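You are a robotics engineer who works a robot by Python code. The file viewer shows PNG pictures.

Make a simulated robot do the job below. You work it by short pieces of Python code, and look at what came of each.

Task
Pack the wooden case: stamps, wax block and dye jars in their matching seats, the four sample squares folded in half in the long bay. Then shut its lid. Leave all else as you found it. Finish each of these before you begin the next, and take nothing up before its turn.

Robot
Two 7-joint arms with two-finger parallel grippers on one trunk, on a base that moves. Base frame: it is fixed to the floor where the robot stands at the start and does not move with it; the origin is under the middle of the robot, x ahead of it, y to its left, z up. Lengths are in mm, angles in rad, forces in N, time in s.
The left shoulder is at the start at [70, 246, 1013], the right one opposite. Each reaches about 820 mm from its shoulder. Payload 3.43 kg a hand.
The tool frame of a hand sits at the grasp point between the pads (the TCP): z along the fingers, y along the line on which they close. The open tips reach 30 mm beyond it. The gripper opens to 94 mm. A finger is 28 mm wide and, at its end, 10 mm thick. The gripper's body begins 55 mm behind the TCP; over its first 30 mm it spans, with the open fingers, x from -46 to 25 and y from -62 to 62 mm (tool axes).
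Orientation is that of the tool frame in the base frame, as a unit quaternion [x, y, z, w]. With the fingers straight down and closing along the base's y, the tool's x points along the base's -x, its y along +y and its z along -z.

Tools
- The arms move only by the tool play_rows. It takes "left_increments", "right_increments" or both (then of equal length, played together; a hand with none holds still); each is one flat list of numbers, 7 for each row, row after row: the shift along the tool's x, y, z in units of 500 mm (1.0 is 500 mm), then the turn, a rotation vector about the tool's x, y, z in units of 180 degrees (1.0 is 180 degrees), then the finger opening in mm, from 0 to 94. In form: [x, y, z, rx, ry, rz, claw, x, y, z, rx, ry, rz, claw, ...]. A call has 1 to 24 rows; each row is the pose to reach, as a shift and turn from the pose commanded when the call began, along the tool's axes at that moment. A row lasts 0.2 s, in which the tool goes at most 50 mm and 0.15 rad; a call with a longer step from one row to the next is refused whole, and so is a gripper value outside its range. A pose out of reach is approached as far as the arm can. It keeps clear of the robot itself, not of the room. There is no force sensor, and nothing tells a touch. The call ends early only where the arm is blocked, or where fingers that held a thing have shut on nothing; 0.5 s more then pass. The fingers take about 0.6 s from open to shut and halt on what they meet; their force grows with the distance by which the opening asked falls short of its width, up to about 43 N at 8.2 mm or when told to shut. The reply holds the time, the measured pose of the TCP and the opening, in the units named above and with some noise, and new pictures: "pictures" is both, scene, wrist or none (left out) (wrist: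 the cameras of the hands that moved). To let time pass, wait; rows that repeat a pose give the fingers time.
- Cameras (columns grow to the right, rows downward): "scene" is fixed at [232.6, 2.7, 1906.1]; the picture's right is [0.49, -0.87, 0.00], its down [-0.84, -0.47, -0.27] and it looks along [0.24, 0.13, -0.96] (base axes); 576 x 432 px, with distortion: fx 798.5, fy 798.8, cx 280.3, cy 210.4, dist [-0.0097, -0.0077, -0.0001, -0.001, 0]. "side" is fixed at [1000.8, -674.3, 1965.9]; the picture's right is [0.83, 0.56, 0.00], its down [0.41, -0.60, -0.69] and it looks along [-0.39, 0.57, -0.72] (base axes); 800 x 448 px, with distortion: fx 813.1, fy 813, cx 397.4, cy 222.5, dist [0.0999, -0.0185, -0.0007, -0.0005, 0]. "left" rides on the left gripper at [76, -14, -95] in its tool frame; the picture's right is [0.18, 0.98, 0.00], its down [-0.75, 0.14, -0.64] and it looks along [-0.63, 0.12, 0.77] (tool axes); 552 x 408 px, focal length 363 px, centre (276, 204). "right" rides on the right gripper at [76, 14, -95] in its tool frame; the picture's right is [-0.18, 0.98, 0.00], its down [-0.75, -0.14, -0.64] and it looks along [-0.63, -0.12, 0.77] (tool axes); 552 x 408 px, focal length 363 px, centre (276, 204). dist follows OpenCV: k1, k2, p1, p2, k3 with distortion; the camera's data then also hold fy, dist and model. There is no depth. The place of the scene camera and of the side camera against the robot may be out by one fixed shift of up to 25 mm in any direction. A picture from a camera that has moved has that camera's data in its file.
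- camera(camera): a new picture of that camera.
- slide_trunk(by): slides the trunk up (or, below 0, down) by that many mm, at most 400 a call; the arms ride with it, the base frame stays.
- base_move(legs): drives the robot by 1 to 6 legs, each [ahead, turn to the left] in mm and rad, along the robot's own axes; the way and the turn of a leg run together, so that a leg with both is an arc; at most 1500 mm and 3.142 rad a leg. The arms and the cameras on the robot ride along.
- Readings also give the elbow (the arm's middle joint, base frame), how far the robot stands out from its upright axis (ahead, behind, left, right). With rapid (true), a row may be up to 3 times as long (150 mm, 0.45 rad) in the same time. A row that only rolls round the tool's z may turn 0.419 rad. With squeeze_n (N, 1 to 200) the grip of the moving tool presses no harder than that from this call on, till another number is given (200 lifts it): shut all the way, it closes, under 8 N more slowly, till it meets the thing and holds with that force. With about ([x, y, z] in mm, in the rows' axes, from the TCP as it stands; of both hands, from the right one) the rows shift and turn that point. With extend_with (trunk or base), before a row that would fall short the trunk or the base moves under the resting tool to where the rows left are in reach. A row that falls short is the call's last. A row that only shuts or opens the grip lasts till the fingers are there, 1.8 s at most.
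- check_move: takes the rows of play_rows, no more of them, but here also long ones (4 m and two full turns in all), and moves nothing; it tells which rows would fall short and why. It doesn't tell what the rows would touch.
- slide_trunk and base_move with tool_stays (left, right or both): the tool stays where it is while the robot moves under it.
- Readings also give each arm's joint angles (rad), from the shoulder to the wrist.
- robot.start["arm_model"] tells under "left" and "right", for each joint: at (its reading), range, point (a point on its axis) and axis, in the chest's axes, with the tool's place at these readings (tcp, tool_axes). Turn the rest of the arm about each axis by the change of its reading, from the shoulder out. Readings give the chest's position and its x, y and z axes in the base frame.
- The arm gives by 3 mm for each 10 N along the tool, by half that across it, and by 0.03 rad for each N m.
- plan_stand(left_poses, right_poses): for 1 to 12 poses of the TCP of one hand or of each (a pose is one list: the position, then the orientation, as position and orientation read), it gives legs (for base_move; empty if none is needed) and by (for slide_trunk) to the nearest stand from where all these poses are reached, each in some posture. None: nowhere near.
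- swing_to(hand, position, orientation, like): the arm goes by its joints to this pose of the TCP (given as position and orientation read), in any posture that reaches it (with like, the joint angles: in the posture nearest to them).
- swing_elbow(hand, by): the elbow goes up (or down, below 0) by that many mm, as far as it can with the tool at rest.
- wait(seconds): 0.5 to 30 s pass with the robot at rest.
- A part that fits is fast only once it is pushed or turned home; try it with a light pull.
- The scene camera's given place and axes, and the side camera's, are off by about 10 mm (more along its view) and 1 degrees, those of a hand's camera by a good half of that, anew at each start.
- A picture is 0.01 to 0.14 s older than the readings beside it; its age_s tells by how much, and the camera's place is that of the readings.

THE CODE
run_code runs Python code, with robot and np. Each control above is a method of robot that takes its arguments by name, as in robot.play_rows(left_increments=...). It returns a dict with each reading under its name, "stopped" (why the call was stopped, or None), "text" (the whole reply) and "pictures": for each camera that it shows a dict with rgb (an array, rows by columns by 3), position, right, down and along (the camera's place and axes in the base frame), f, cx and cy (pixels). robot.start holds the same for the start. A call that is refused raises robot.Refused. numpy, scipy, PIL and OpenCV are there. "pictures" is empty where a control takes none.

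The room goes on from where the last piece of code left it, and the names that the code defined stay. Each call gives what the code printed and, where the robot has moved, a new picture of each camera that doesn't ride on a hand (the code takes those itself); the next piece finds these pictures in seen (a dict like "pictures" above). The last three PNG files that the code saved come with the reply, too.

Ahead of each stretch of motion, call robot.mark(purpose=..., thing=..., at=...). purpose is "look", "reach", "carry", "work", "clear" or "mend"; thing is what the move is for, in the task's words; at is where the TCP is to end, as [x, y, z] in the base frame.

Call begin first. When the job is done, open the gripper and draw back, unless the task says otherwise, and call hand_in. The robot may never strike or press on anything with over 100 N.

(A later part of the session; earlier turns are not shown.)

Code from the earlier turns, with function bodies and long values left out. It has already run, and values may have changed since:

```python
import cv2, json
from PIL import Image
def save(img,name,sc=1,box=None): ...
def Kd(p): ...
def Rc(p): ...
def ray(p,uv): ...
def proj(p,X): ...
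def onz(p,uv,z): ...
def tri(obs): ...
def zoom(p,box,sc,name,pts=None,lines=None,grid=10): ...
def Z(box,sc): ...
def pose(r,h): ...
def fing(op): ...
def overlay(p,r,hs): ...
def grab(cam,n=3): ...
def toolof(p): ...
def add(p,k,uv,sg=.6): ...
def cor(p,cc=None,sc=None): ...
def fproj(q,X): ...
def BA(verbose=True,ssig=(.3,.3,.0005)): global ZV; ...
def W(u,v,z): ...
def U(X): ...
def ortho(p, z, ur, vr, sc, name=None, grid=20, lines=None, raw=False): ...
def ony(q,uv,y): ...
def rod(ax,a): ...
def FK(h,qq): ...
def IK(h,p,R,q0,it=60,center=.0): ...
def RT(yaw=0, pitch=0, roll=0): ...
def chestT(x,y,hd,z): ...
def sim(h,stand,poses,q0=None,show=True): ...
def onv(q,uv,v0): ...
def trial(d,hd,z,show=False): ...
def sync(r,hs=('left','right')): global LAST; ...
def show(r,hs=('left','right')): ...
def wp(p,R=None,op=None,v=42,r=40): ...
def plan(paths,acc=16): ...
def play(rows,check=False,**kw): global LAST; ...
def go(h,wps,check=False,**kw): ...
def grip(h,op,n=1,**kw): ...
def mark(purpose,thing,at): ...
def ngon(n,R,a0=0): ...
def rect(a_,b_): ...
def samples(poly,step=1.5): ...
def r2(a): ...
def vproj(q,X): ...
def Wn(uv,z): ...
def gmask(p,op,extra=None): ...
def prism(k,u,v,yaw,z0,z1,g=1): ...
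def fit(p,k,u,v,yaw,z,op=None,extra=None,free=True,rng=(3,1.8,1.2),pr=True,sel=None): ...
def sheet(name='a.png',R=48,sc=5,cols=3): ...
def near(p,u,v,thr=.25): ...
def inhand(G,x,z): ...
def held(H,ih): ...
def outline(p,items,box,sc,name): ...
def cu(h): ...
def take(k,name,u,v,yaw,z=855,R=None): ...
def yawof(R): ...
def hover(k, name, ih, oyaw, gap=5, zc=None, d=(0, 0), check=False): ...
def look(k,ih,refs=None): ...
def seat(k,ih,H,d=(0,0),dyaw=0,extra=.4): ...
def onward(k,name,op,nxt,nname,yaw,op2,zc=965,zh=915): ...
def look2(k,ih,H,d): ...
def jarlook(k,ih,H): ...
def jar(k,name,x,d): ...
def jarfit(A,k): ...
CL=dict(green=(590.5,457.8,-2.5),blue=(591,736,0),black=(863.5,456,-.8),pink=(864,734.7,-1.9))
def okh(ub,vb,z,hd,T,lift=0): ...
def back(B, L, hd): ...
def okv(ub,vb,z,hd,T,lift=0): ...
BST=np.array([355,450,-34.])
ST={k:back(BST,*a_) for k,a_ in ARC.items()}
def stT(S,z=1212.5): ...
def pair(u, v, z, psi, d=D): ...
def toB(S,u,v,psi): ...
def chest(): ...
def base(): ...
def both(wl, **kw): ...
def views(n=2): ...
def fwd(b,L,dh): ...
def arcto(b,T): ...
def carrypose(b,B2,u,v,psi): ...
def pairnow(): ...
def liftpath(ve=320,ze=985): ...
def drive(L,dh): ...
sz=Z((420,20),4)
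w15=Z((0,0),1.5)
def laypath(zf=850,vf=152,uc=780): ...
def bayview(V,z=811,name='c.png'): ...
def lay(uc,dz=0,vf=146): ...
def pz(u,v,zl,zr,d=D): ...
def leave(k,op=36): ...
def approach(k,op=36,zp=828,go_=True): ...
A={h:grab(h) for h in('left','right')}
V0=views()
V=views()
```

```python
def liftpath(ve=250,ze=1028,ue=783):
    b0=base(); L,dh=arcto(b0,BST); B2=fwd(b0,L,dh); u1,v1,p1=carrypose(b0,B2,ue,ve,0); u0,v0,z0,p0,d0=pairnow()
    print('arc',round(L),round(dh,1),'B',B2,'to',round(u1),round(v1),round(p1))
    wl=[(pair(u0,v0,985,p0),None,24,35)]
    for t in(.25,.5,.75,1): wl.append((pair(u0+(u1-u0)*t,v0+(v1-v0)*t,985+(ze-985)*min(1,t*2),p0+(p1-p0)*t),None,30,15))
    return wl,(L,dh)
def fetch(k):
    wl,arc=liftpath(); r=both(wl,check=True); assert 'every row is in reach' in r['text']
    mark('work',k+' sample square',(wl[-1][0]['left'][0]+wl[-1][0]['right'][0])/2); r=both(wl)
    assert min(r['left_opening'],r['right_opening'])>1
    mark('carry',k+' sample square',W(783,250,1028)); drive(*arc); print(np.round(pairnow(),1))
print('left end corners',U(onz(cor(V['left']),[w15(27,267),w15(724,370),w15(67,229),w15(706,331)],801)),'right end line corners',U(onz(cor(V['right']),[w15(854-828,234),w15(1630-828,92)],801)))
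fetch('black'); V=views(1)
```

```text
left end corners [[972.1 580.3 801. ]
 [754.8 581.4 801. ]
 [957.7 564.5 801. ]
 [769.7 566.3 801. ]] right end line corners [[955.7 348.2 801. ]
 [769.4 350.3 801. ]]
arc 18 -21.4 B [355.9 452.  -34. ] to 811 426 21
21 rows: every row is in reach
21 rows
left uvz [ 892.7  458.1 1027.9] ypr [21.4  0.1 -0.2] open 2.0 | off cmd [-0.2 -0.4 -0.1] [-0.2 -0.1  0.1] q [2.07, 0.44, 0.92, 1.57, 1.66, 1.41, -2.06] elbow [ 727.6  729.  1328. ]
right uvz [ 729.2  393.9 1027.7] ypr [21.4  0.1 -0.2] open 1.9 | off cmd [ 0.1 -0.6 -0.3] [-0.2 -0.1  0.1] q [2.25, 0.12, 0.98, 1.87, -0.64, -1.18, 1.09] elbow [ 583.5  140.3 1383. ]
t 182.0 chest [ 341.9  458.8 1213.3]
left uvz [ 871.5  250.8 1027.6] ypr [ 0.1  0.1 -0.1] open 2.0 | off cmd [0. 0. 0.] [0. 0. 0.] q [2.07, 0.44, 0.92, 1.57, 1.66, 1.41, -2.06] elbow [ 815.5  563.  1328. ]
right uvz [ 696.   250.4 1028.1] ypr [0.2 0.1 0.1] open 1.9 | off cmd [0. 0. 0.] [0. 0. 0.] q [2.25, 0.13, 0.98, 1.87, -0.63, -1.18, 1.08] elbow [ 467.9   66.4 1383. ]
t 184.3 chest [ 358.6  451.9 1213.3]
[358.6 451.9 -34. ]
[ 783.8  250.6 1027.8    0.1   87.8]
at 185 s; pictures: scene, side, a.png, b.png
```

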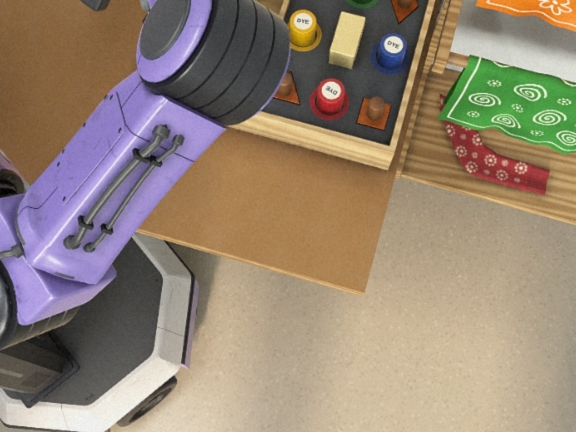

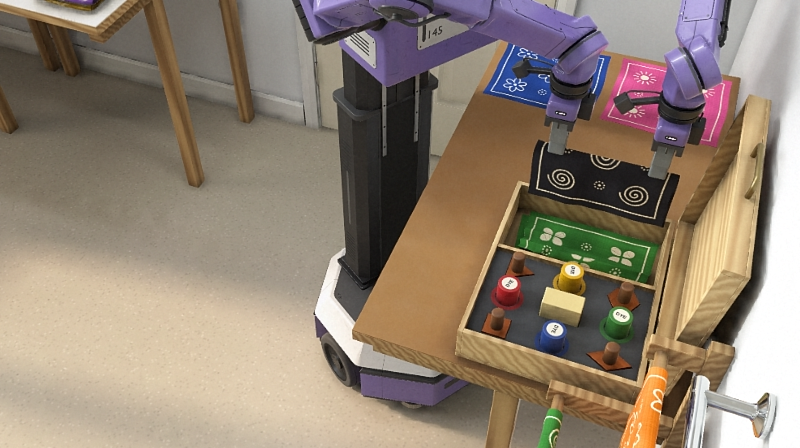

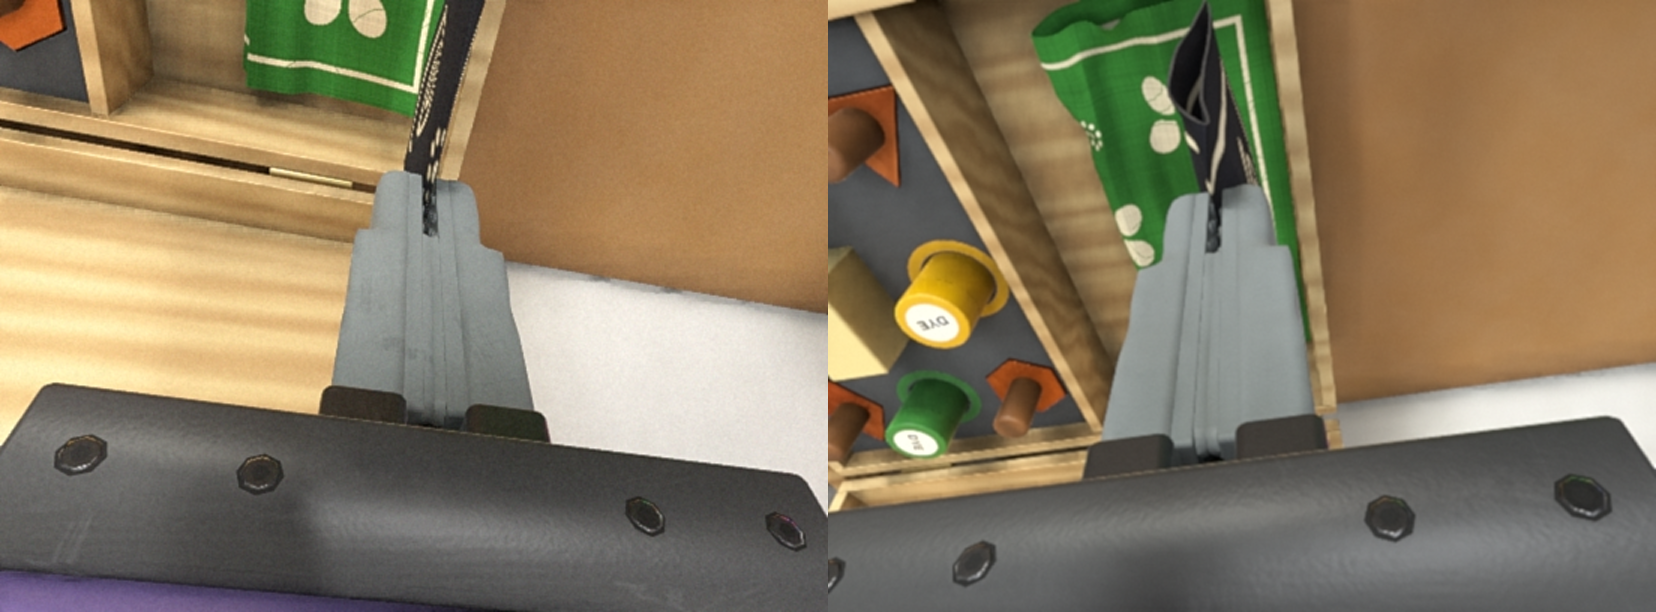

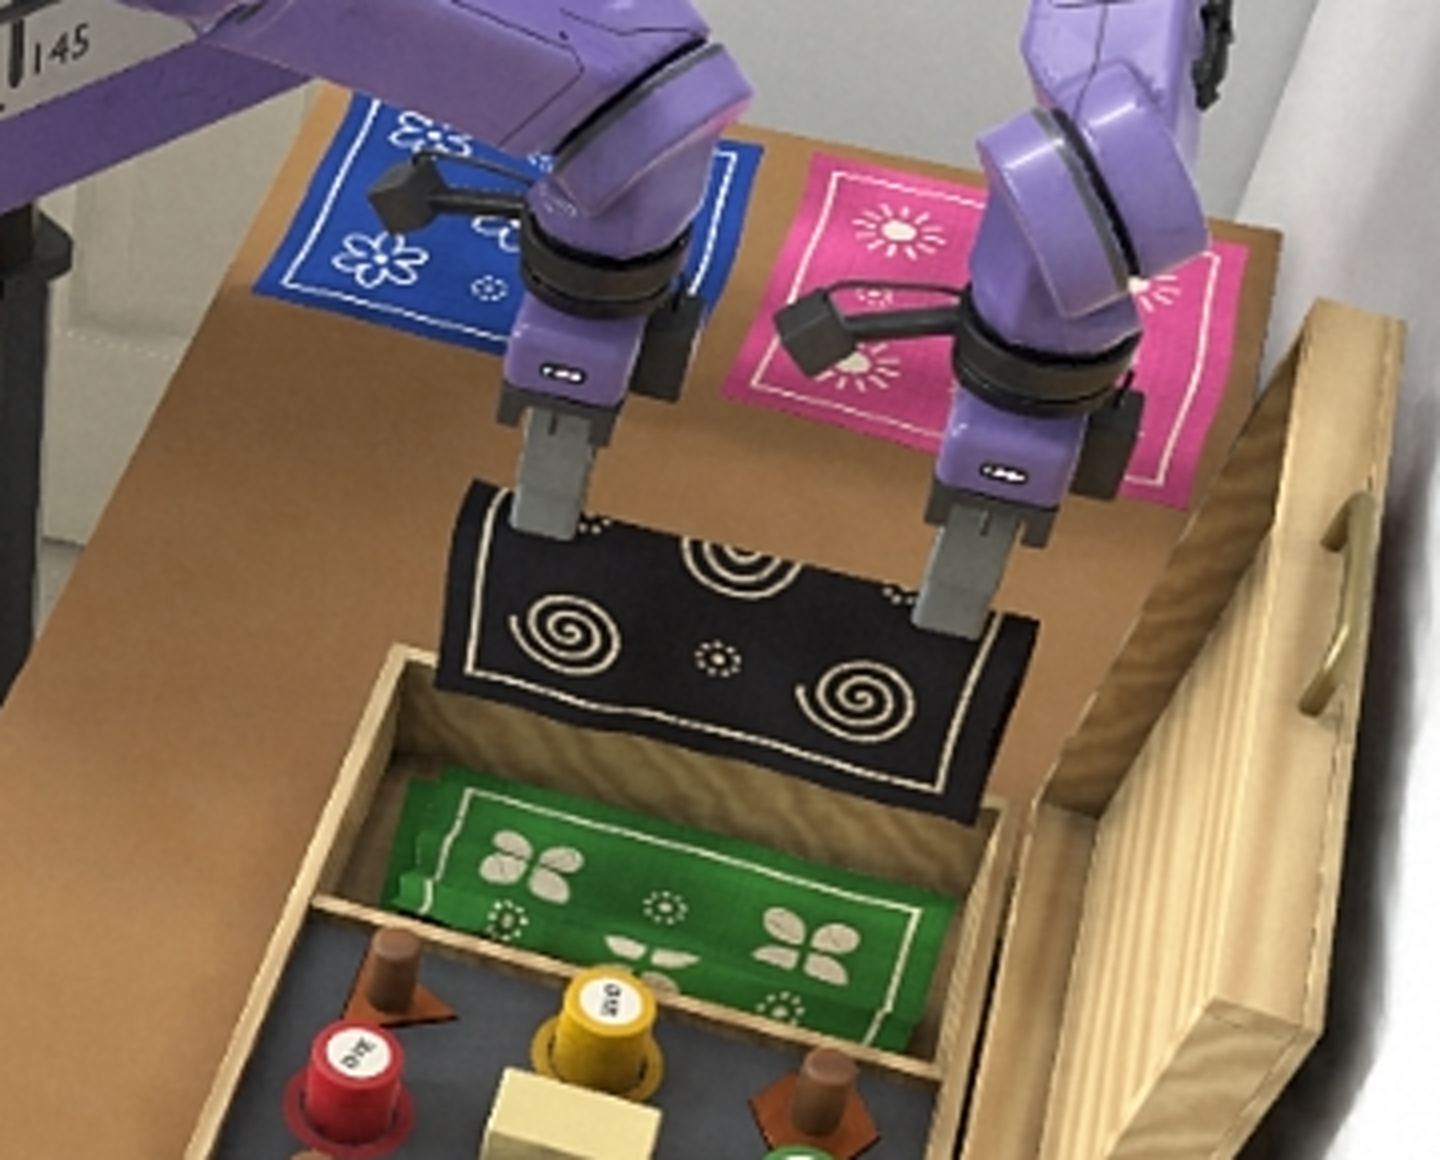

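```python
print(onv(cor(V['side']),[sz(438,688),sz(975,823),sz(473,480),sz(1037,620)],250))
def lay(uc,zt,zf,vf=158):
    return [(pair(uc,252,1000,0),None,24,12),(pair(uc,264,zt+12,0),None,14,6),(pair(uc,263,zt-3,0),None,9,6),(pair(uc,208,(zt+zf)/2,0),None,13,25),(pair(uc,vf,zf,0),None,12,0)]
wl=lay(784,951,859); r=both(wl,check=True); assert 'every row is in reach' in r['text']
mark('carry','black sample square',W(784,158,859)); both(wl); V=views(1); bayview(V,815)
```

```text
[[ 661.   250.   878.2]
 [ 908.7  250.   879.4]
 [ 660.3  250.  1006.9]
 [ 904.5  250.  1003.3]]
18 rows: every row is in reach
18 rows
left uvz [871.8 157.4 859.1] ypr [0.1 0.2 0. ] open 2.0 | off cmd [-0.2 -0.6  0.1] [-0.   0.2  0.1] q [1.58, 0.05, 0.93, 0.95, 1.64, 1.26, -2.11] elbow [ 789.7  446.8 1199. ]
right uvz [695.6 157.4 859.3] ypr [ 0.2 -0.   0.1] open 1.9 | off cmd [-0.4 -0.6  0.3] [0.1 0.  0.2] q [1.92, 0.14, 0.69, 1.73, -1.01, -0.86, 0.9] elbow [ 498.1   32.8 1291. ]
t 189.8 chest [ 358.4  451.4 1213.3]
at 190 s; pictures: scene, side, a.png, b.png, c.png
```

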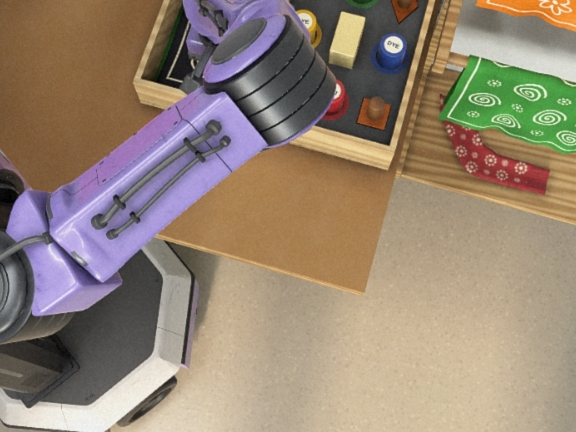

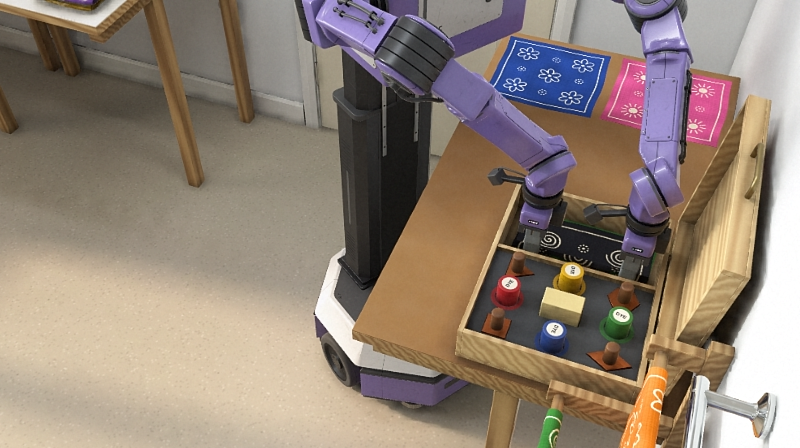

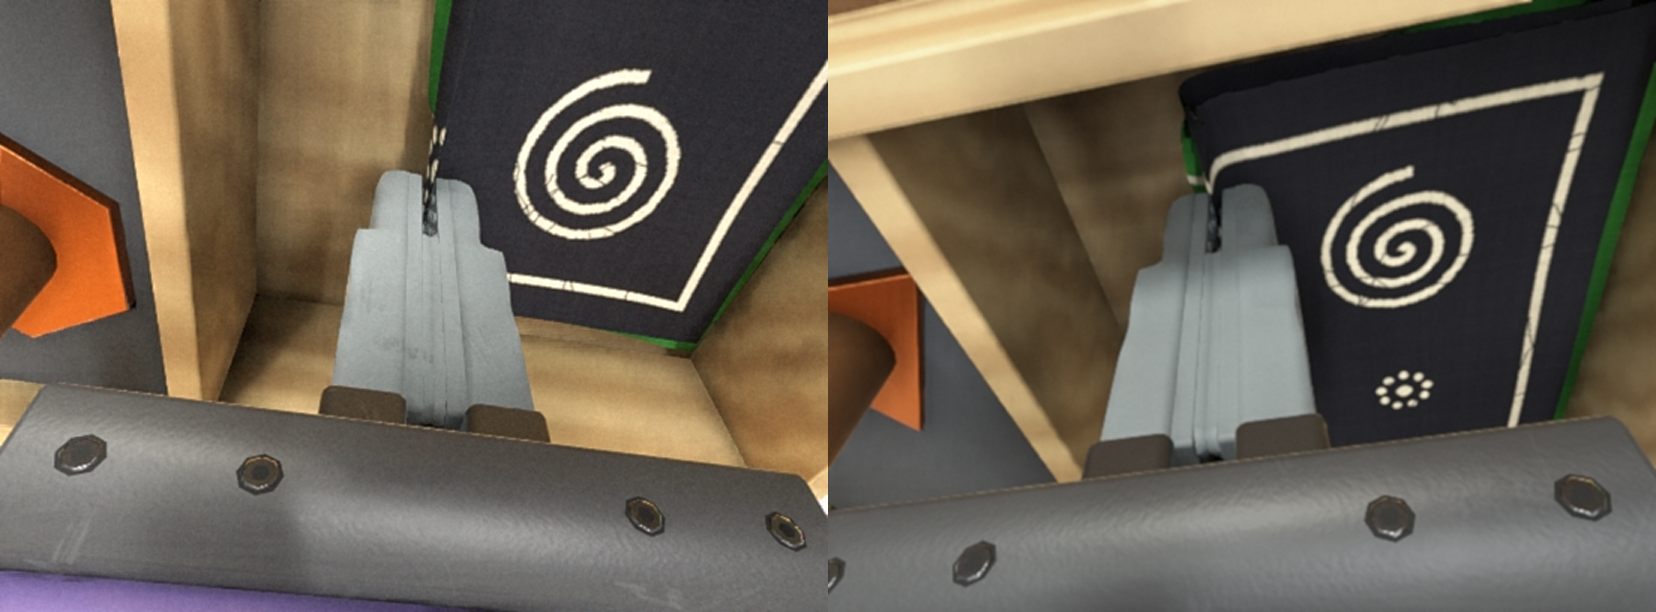

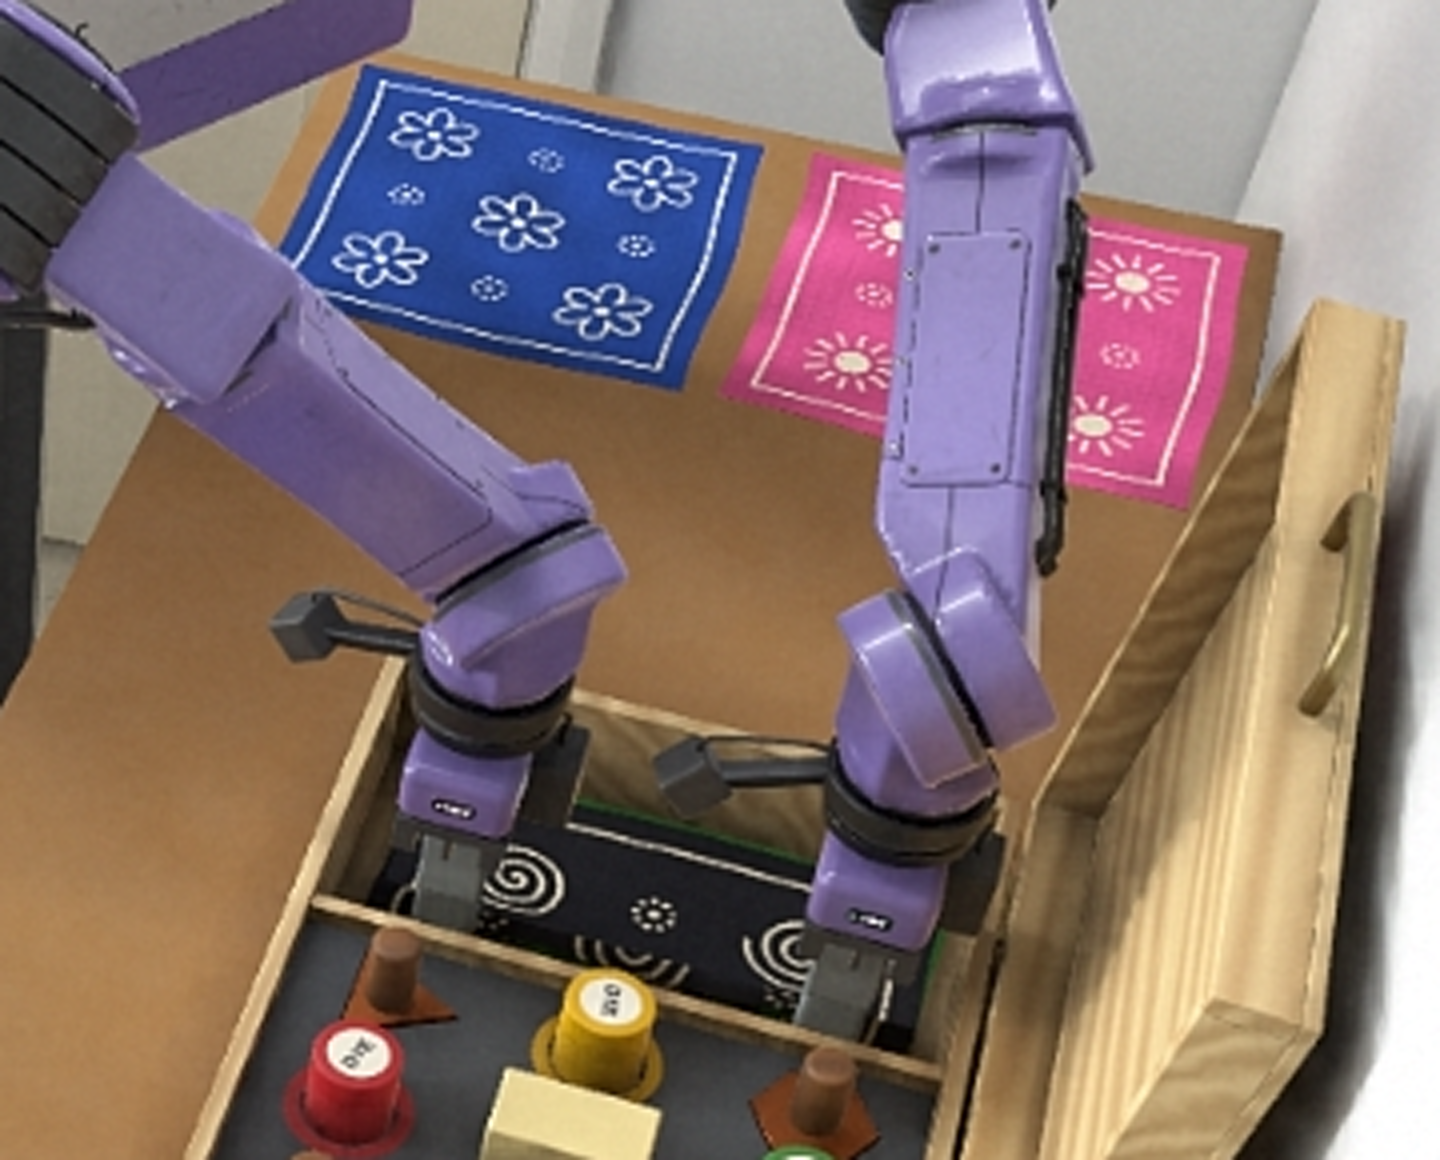

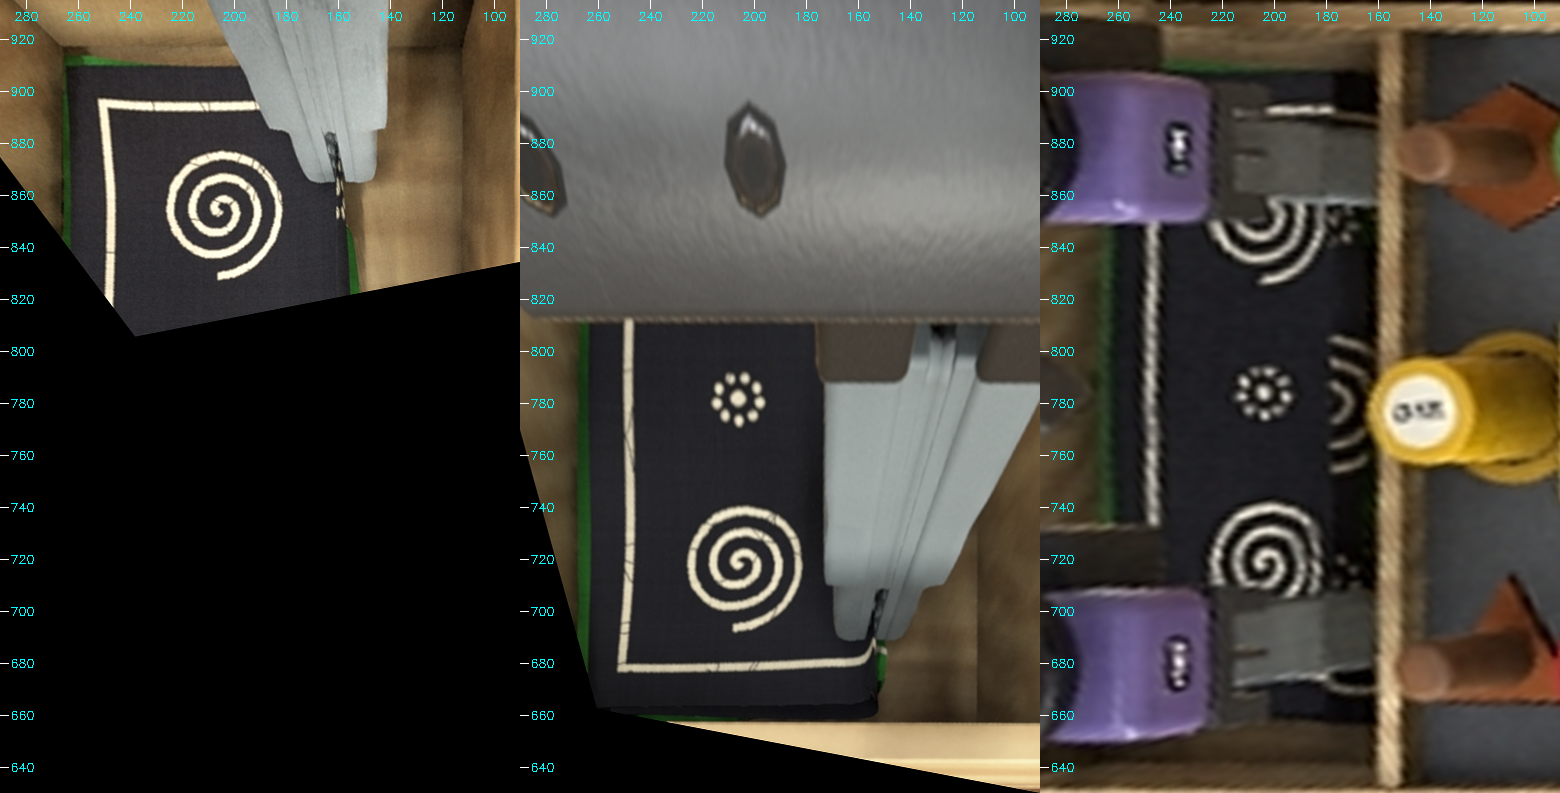

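```python
mark('clear','black sample square',W(784,158,965)); grip(['left','right'],36)
leave('pink'); approach('pink',go_=False)
A={h:grab(h,1) for h in('left','right')}
Image.fromarray(np.hstack([ortho(A[h],800,(715,1015),(585,885),2.6) for h in A])).save('a.png')
S=grab('side',3); zoom(S,(480,170,690,320),6,'b.png',grid=0)
```

```text
1 rows
left uvz [872.  157.4 859.1] ypr [0.1 0.1 0. ] open 36.0 | off cmd [ 0.  -0.6  0.1] [-0.   0.1  0.1] q [1.58, 0.05, 0.93, 0.95, 1.64, 1.26, -2.11] elbow [ 789.7  446.8 1199. ]
right uvz [695.7 157.3 859.2] ypr [ 0.2 -0.   0.1] open 35.9 | off cmd [-0.3 -0.7  0.2] [0.1 0.  0.2] q [1.92, 0.14, 0.69, 1.73, -1.01, -0.86, 0.9] elbow [ 498.1   32.8 1291. ]
t 190.3 chest [ 358.4  451.4 1213.3]
10 rows: every row is in reach
10 rows
left uvz [863.  319.6 965.5] ypr [ 0.1  0.1 -0.1] open 36.0 | off cmd [ 0.  -0.4  0.5] [-0.1  0.1  0.1] q [2.05, 0.63, 0.82, 1.82, 1.53, 1.25, -1.94] elbow [ 828.9  616.3 1309. ]
right uvz [686.3 319.4 965. ] ypr [ 0.2 -0.   0.1] open 35.9 | off cmd [-0.7 -0.6  0. ] [0.1 0.  0.2] q [2.18, -0.12, 0.96, 1.84, -0.74, -1.0, 1.22] elbow [ 513.1  119.7 1362. ]
t 192.9 chest [ 358.4  451.4 1213.6]
left uvz [759.5 780.9 964.8] ypr [53.9  0.2 -0. ] open 36.0 | off cmd [0. 0. 0.] [0. 0. 0.] q [2.05, 0.63, 0.82, 1.82, 1.53, 1.25, -1.94] elbow [ 499.9  929.4 1309. ]
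right uvz [655.8 638.4 965.1] ypr [54.   0.   0.2] open 35.9 | off cmd [0. 0. 0.] [0. 0. 0.] q [2.18, -0.12, 0.96, 1.84, -0.74, -1.0, 1.21] elbow [ 714.   381.1 1362. ]
t 195.9 chest [ 355.4  451.4 1213.6]
[355.4 451.4  19.8]
12 rows: every row is in reach
at 196 s; pictures: scene, side, a.png, b.png
```

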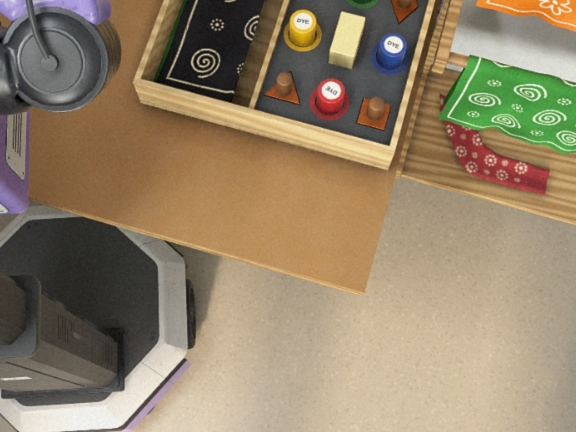

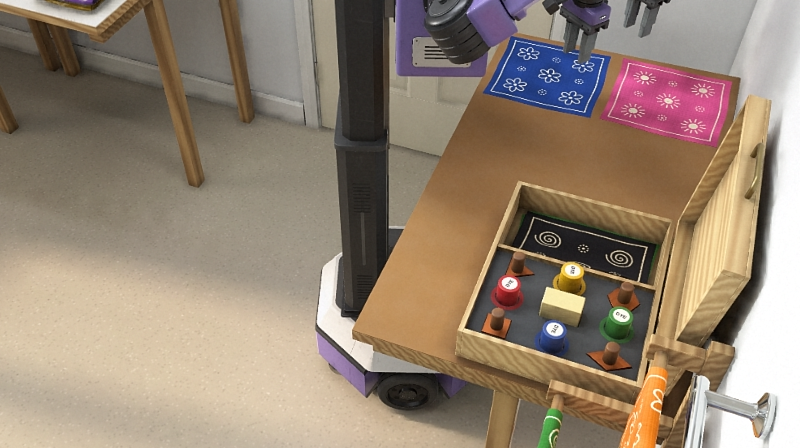

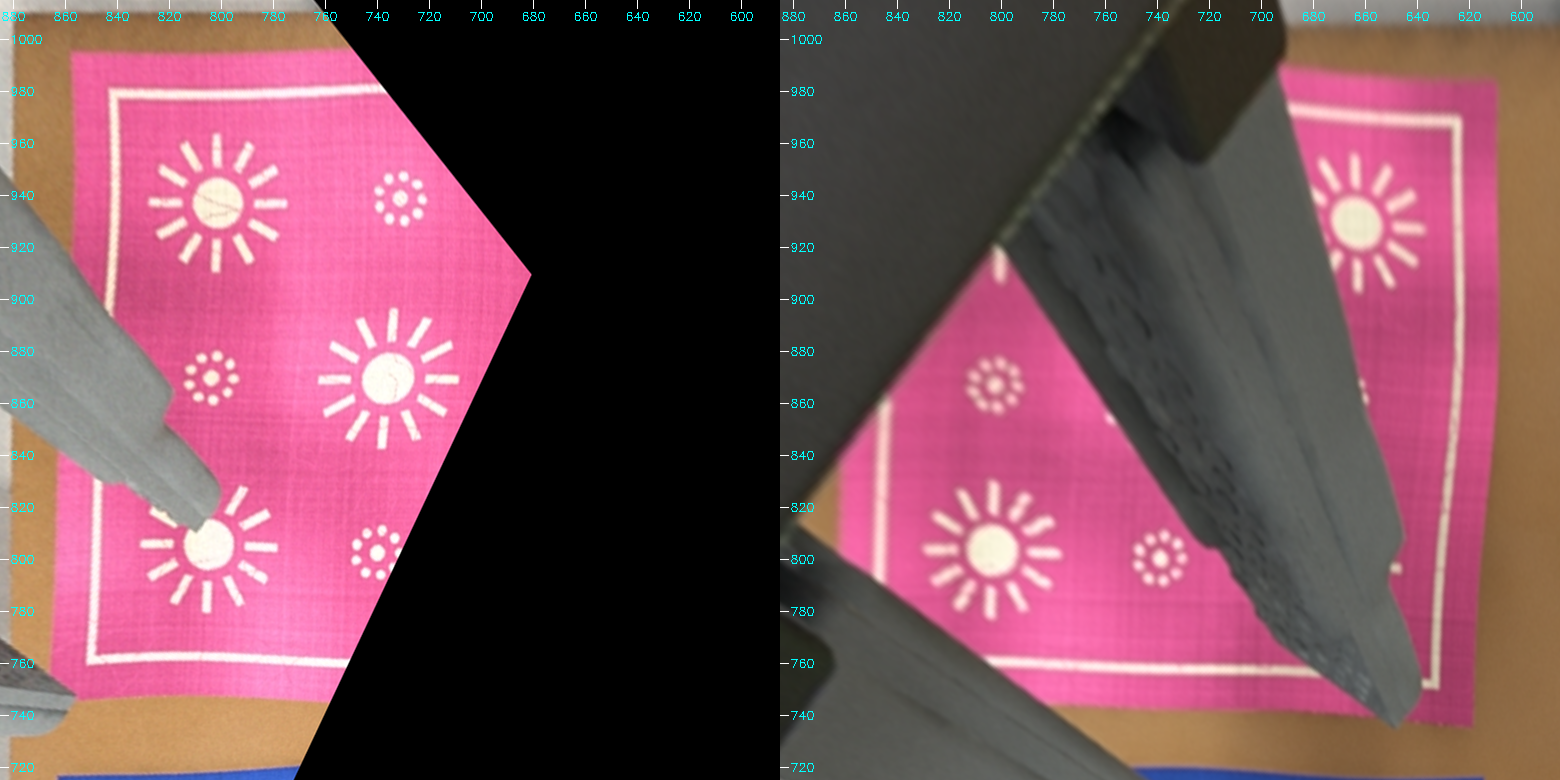

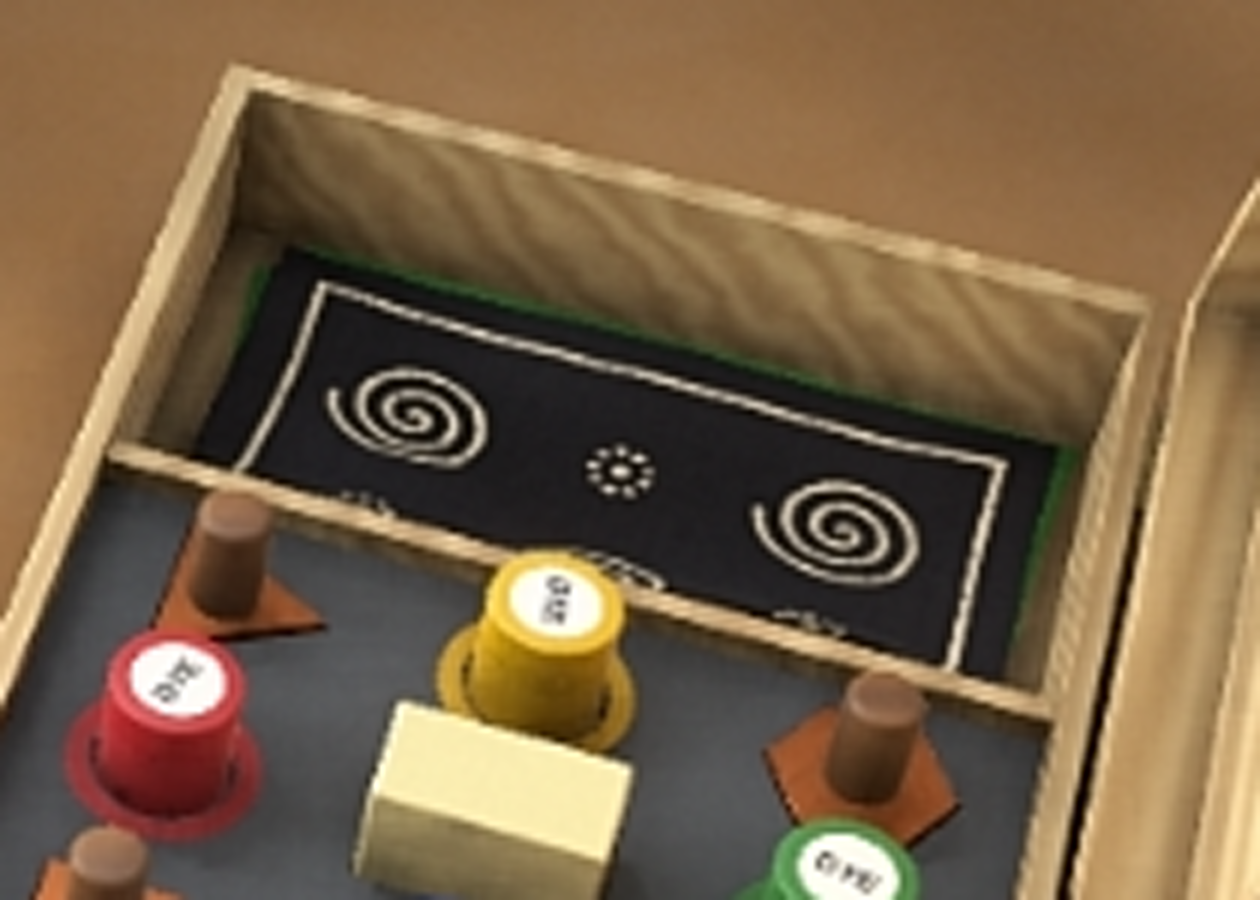

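```python
import inspect
CL['pink']=(864.5,736.5,-1.9)
print(CL, ST, BST)
print(base(), chest(), cu('left'), cu('right'))
```

```text
{'green': (590.5, 457.8, -2.5), 'blue': (591, 736, 0), 'black': (864.3, 457.6, -0.4), 'pink': (864.5, 736.5, -1.9)} {'green': array([207.7, 509.5, -10. ]), 'black': array([341.3, 455.9, -13. ]), 'blue': array([221.6, 459.3,  26. ]), 'pink': array([355., 450.,  20.])} [355. 450. -34.]
[355.4 451.4  19.8] (array([ 244.7,  519.8, 1213.6]), array([[ 0.8, -0.5,  0. ],
       [ 0.5,  0.8, -0. ],
       [ 0. ,  0. ,  1. ]])) [759.5 780.9 964.8] [655.8 638.4 965.1]
at 196 s; pictures: none, as the robot has not moved
```

```python
mark('reach','pink sample square',W(864.5,736.5,828))
approach('pink')
mark('work','pink sample square',W(864.5,736.5,828))
r=grip(['left','right'],0)
V=views(1)
```

```text
12 rows: every row is in reach
12 rows
left uvz [867.3 825.3 831.9] ypr [88.   0.  -0.3] open 35.9 | off cmd [-0.1  0.8  3.9] [ 0.  -0.3 -0.1] q [1.56, 0.31, 0.89, 1.0, 1.65, 1.17, -1.69] elbow [ 580.6  865.6 1192. ]
right uvz [861.7 648.2 831.3] ypr [87.9  0.  -0.2] open 35.8 | off cmd [ 0.1 -0.4  3.3] [ 0.  -0.2 -0.2] q [1.56, -0.05, 0.9, 1.02, -0.87, -1.18, 0.1] elbow [ 761.6  378.4 1192. ]
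t 198.7 chest [ 353.8  451.2 1214.1]
1 rows
left uvz [866.6 824.3 831.9] ypr [88.1 -0.2 -0.4] open 1.9 | off cmd [-0.8 -0.2  3.9] [ 0.3 -0.4  0. ] q [1.56, 0.31, 0.89, 1.01, 1.65, 1.17, -1.68] elbow [ 580.6  865.6 1192. ]
right uvz [860.1 648.4 831.2] ypr [88.  -0.2 -0. ] open 1.9 | off cmd [-1.5 -0.1  3.2] [ 0.2  0.  -0.1] q [1.55, -0.04, 0.92, 1.02, -0.89, -1.19, 0.11] elbow [ 762.9  375.  1189. ]
t 200.0 chest [ 353.1  451.2 1213.6]
at 200 s; pictures: scene, side, a.png, b.png
```

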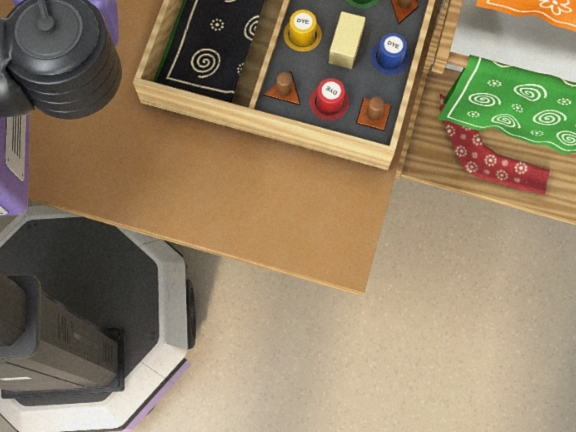

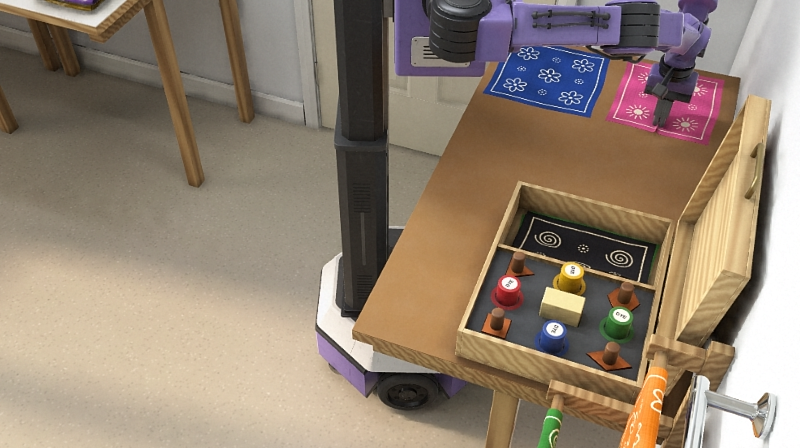

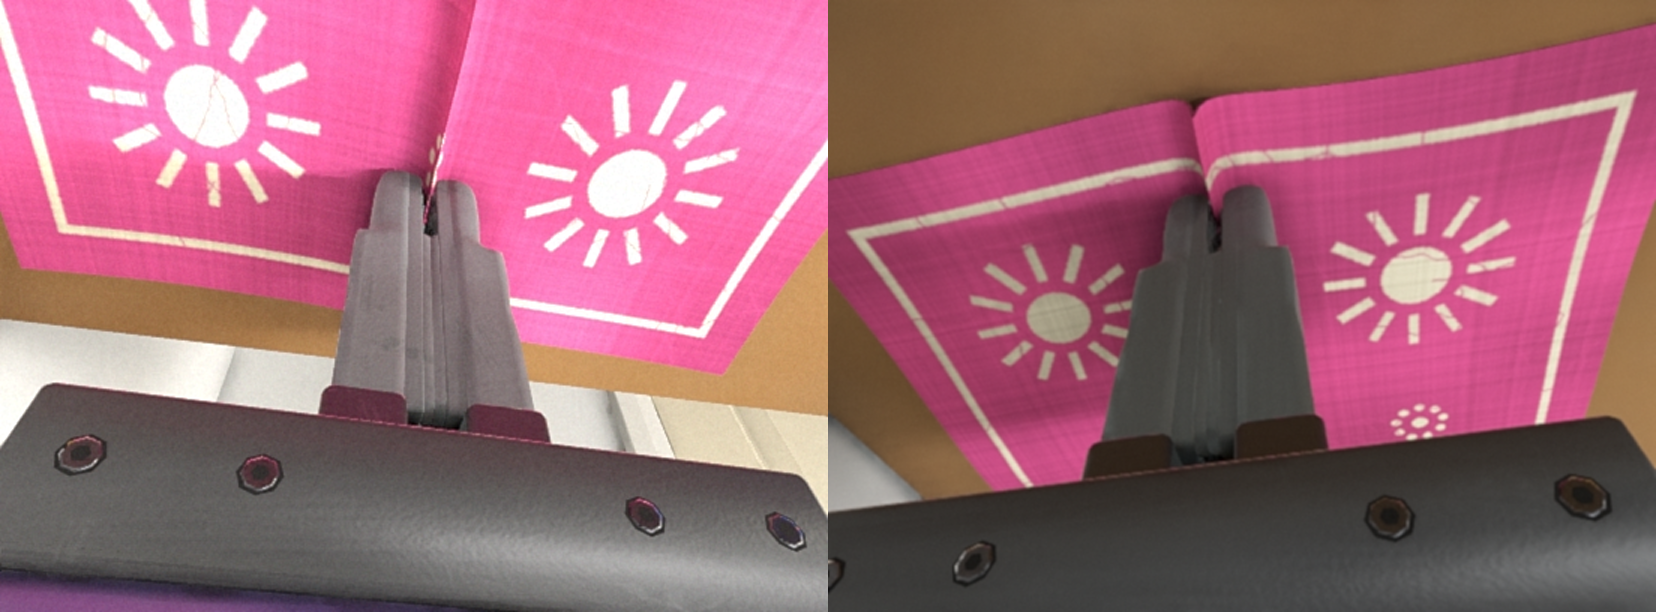

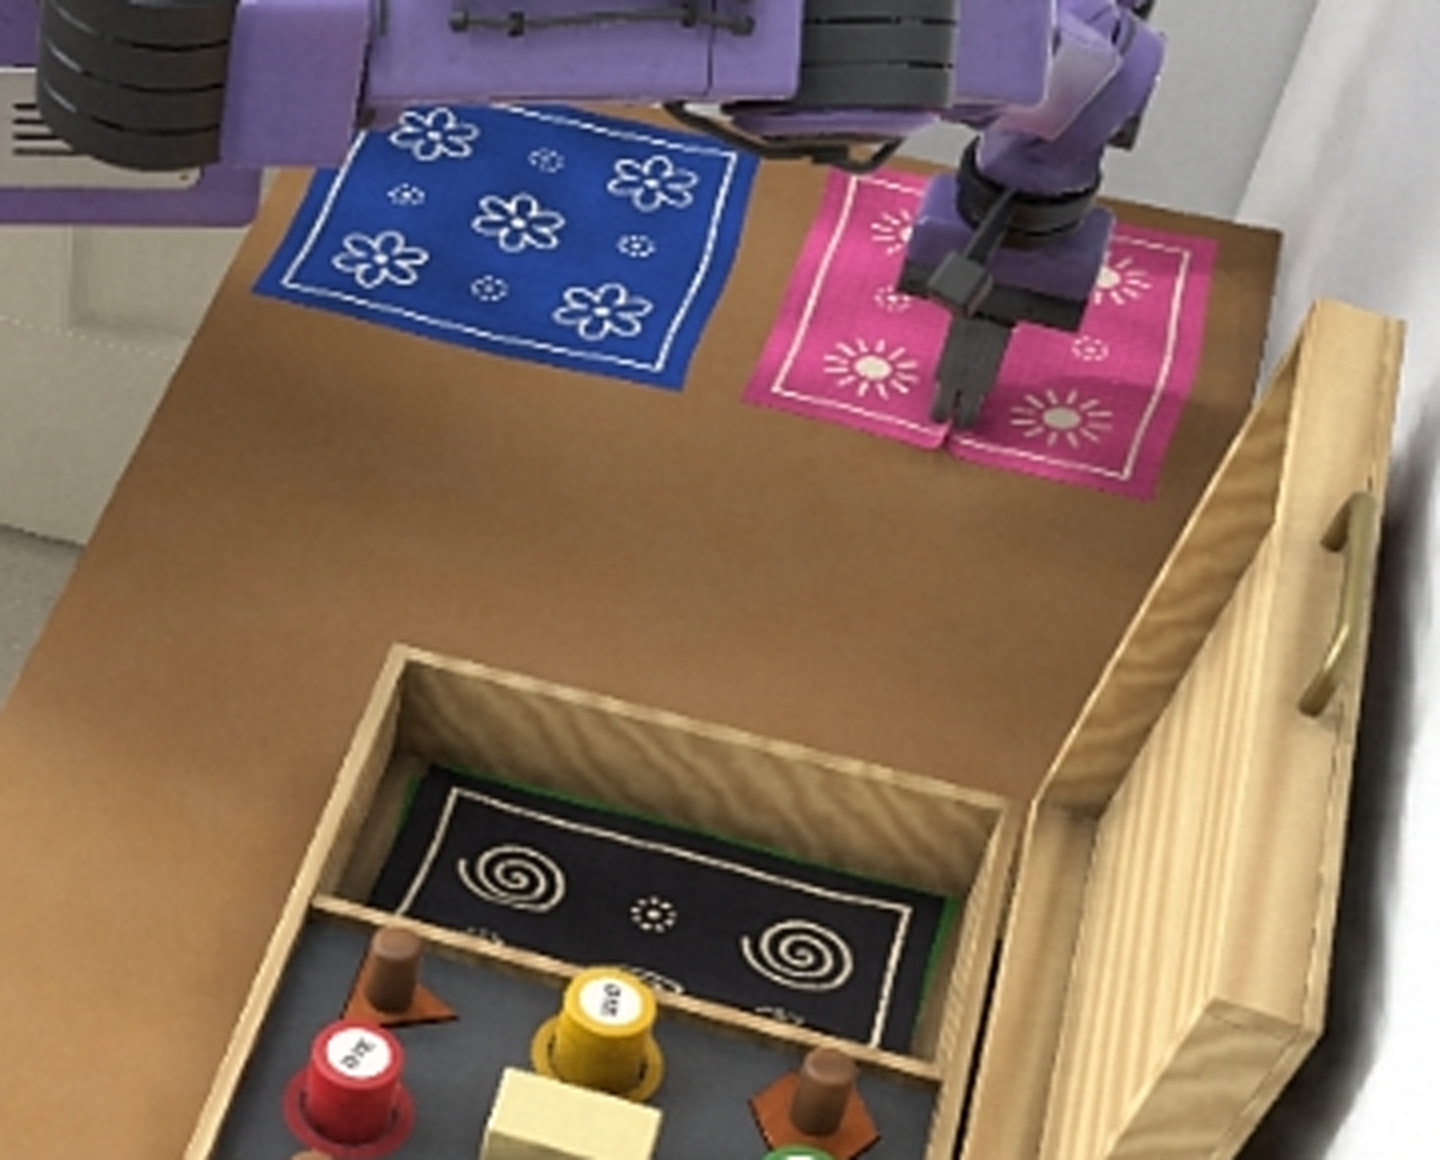

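```python
fetch('pink')
V=views(1)
```

```text
arc 2 -53.8 B [355.1 451.  -34. ] to 768 678 54
15 rows: every row is in reach
15 rows
left uvz [ 820.1  748.8 1028.1] ypr [53.8 -0.2  0. ] open 1.9 | off cmd [0.1 0.1 0.1] [ 0.2 -0.   0. ] q [2.05, 0.46, 0.95, 1.57, 1.61, 1.44, -2.06] elbow [ 534.3  891.7 1323. ]
right uvz [ 716.6  606.8 1028.1] ypr [53.6  0.1  0.1] open 1.9 | off cmd [0.6 0.  0.1] [-0.1  0.1 -0.2] q [2.28, 0.1, 0.96, 1.87, -0.6, -1.16, 1.06] elbow [ 724.9  317.1 1389. ]
t 203.6 chest [ 355.5  452.  1213.4]
left uvz [ 871.3  252.5 1027.7] ypr [ 0.1 -0.   0.1] open 2.0 | off cmd [0. 0. 0.] [0. 0. 0.] q [2.05, 0.46, 0.95, 1.57, 1.61, 1.44, -2.07] elbow [ 818.4  566.4 1322. ]
right uvz [ 695.5  252.9 1027.9] ypr [-0.1  0.1  0. ] open 1.9 | off cmd [0. 0. 0.] [0. 0. 0.] q [2.28, 0.1, 0.96, 1.87, -0.6, -1.15, 1.06] elbow [ 466.9   74.9 1389. ]
t 206.7 chest [ 357.3  452.3 1213.4]
[357.3 452.3 -34. ]
[ 783.4  252.7 1027.8   -0.1   87.9]
at 207 s; pictures: scene, side, a.png, b.png
```

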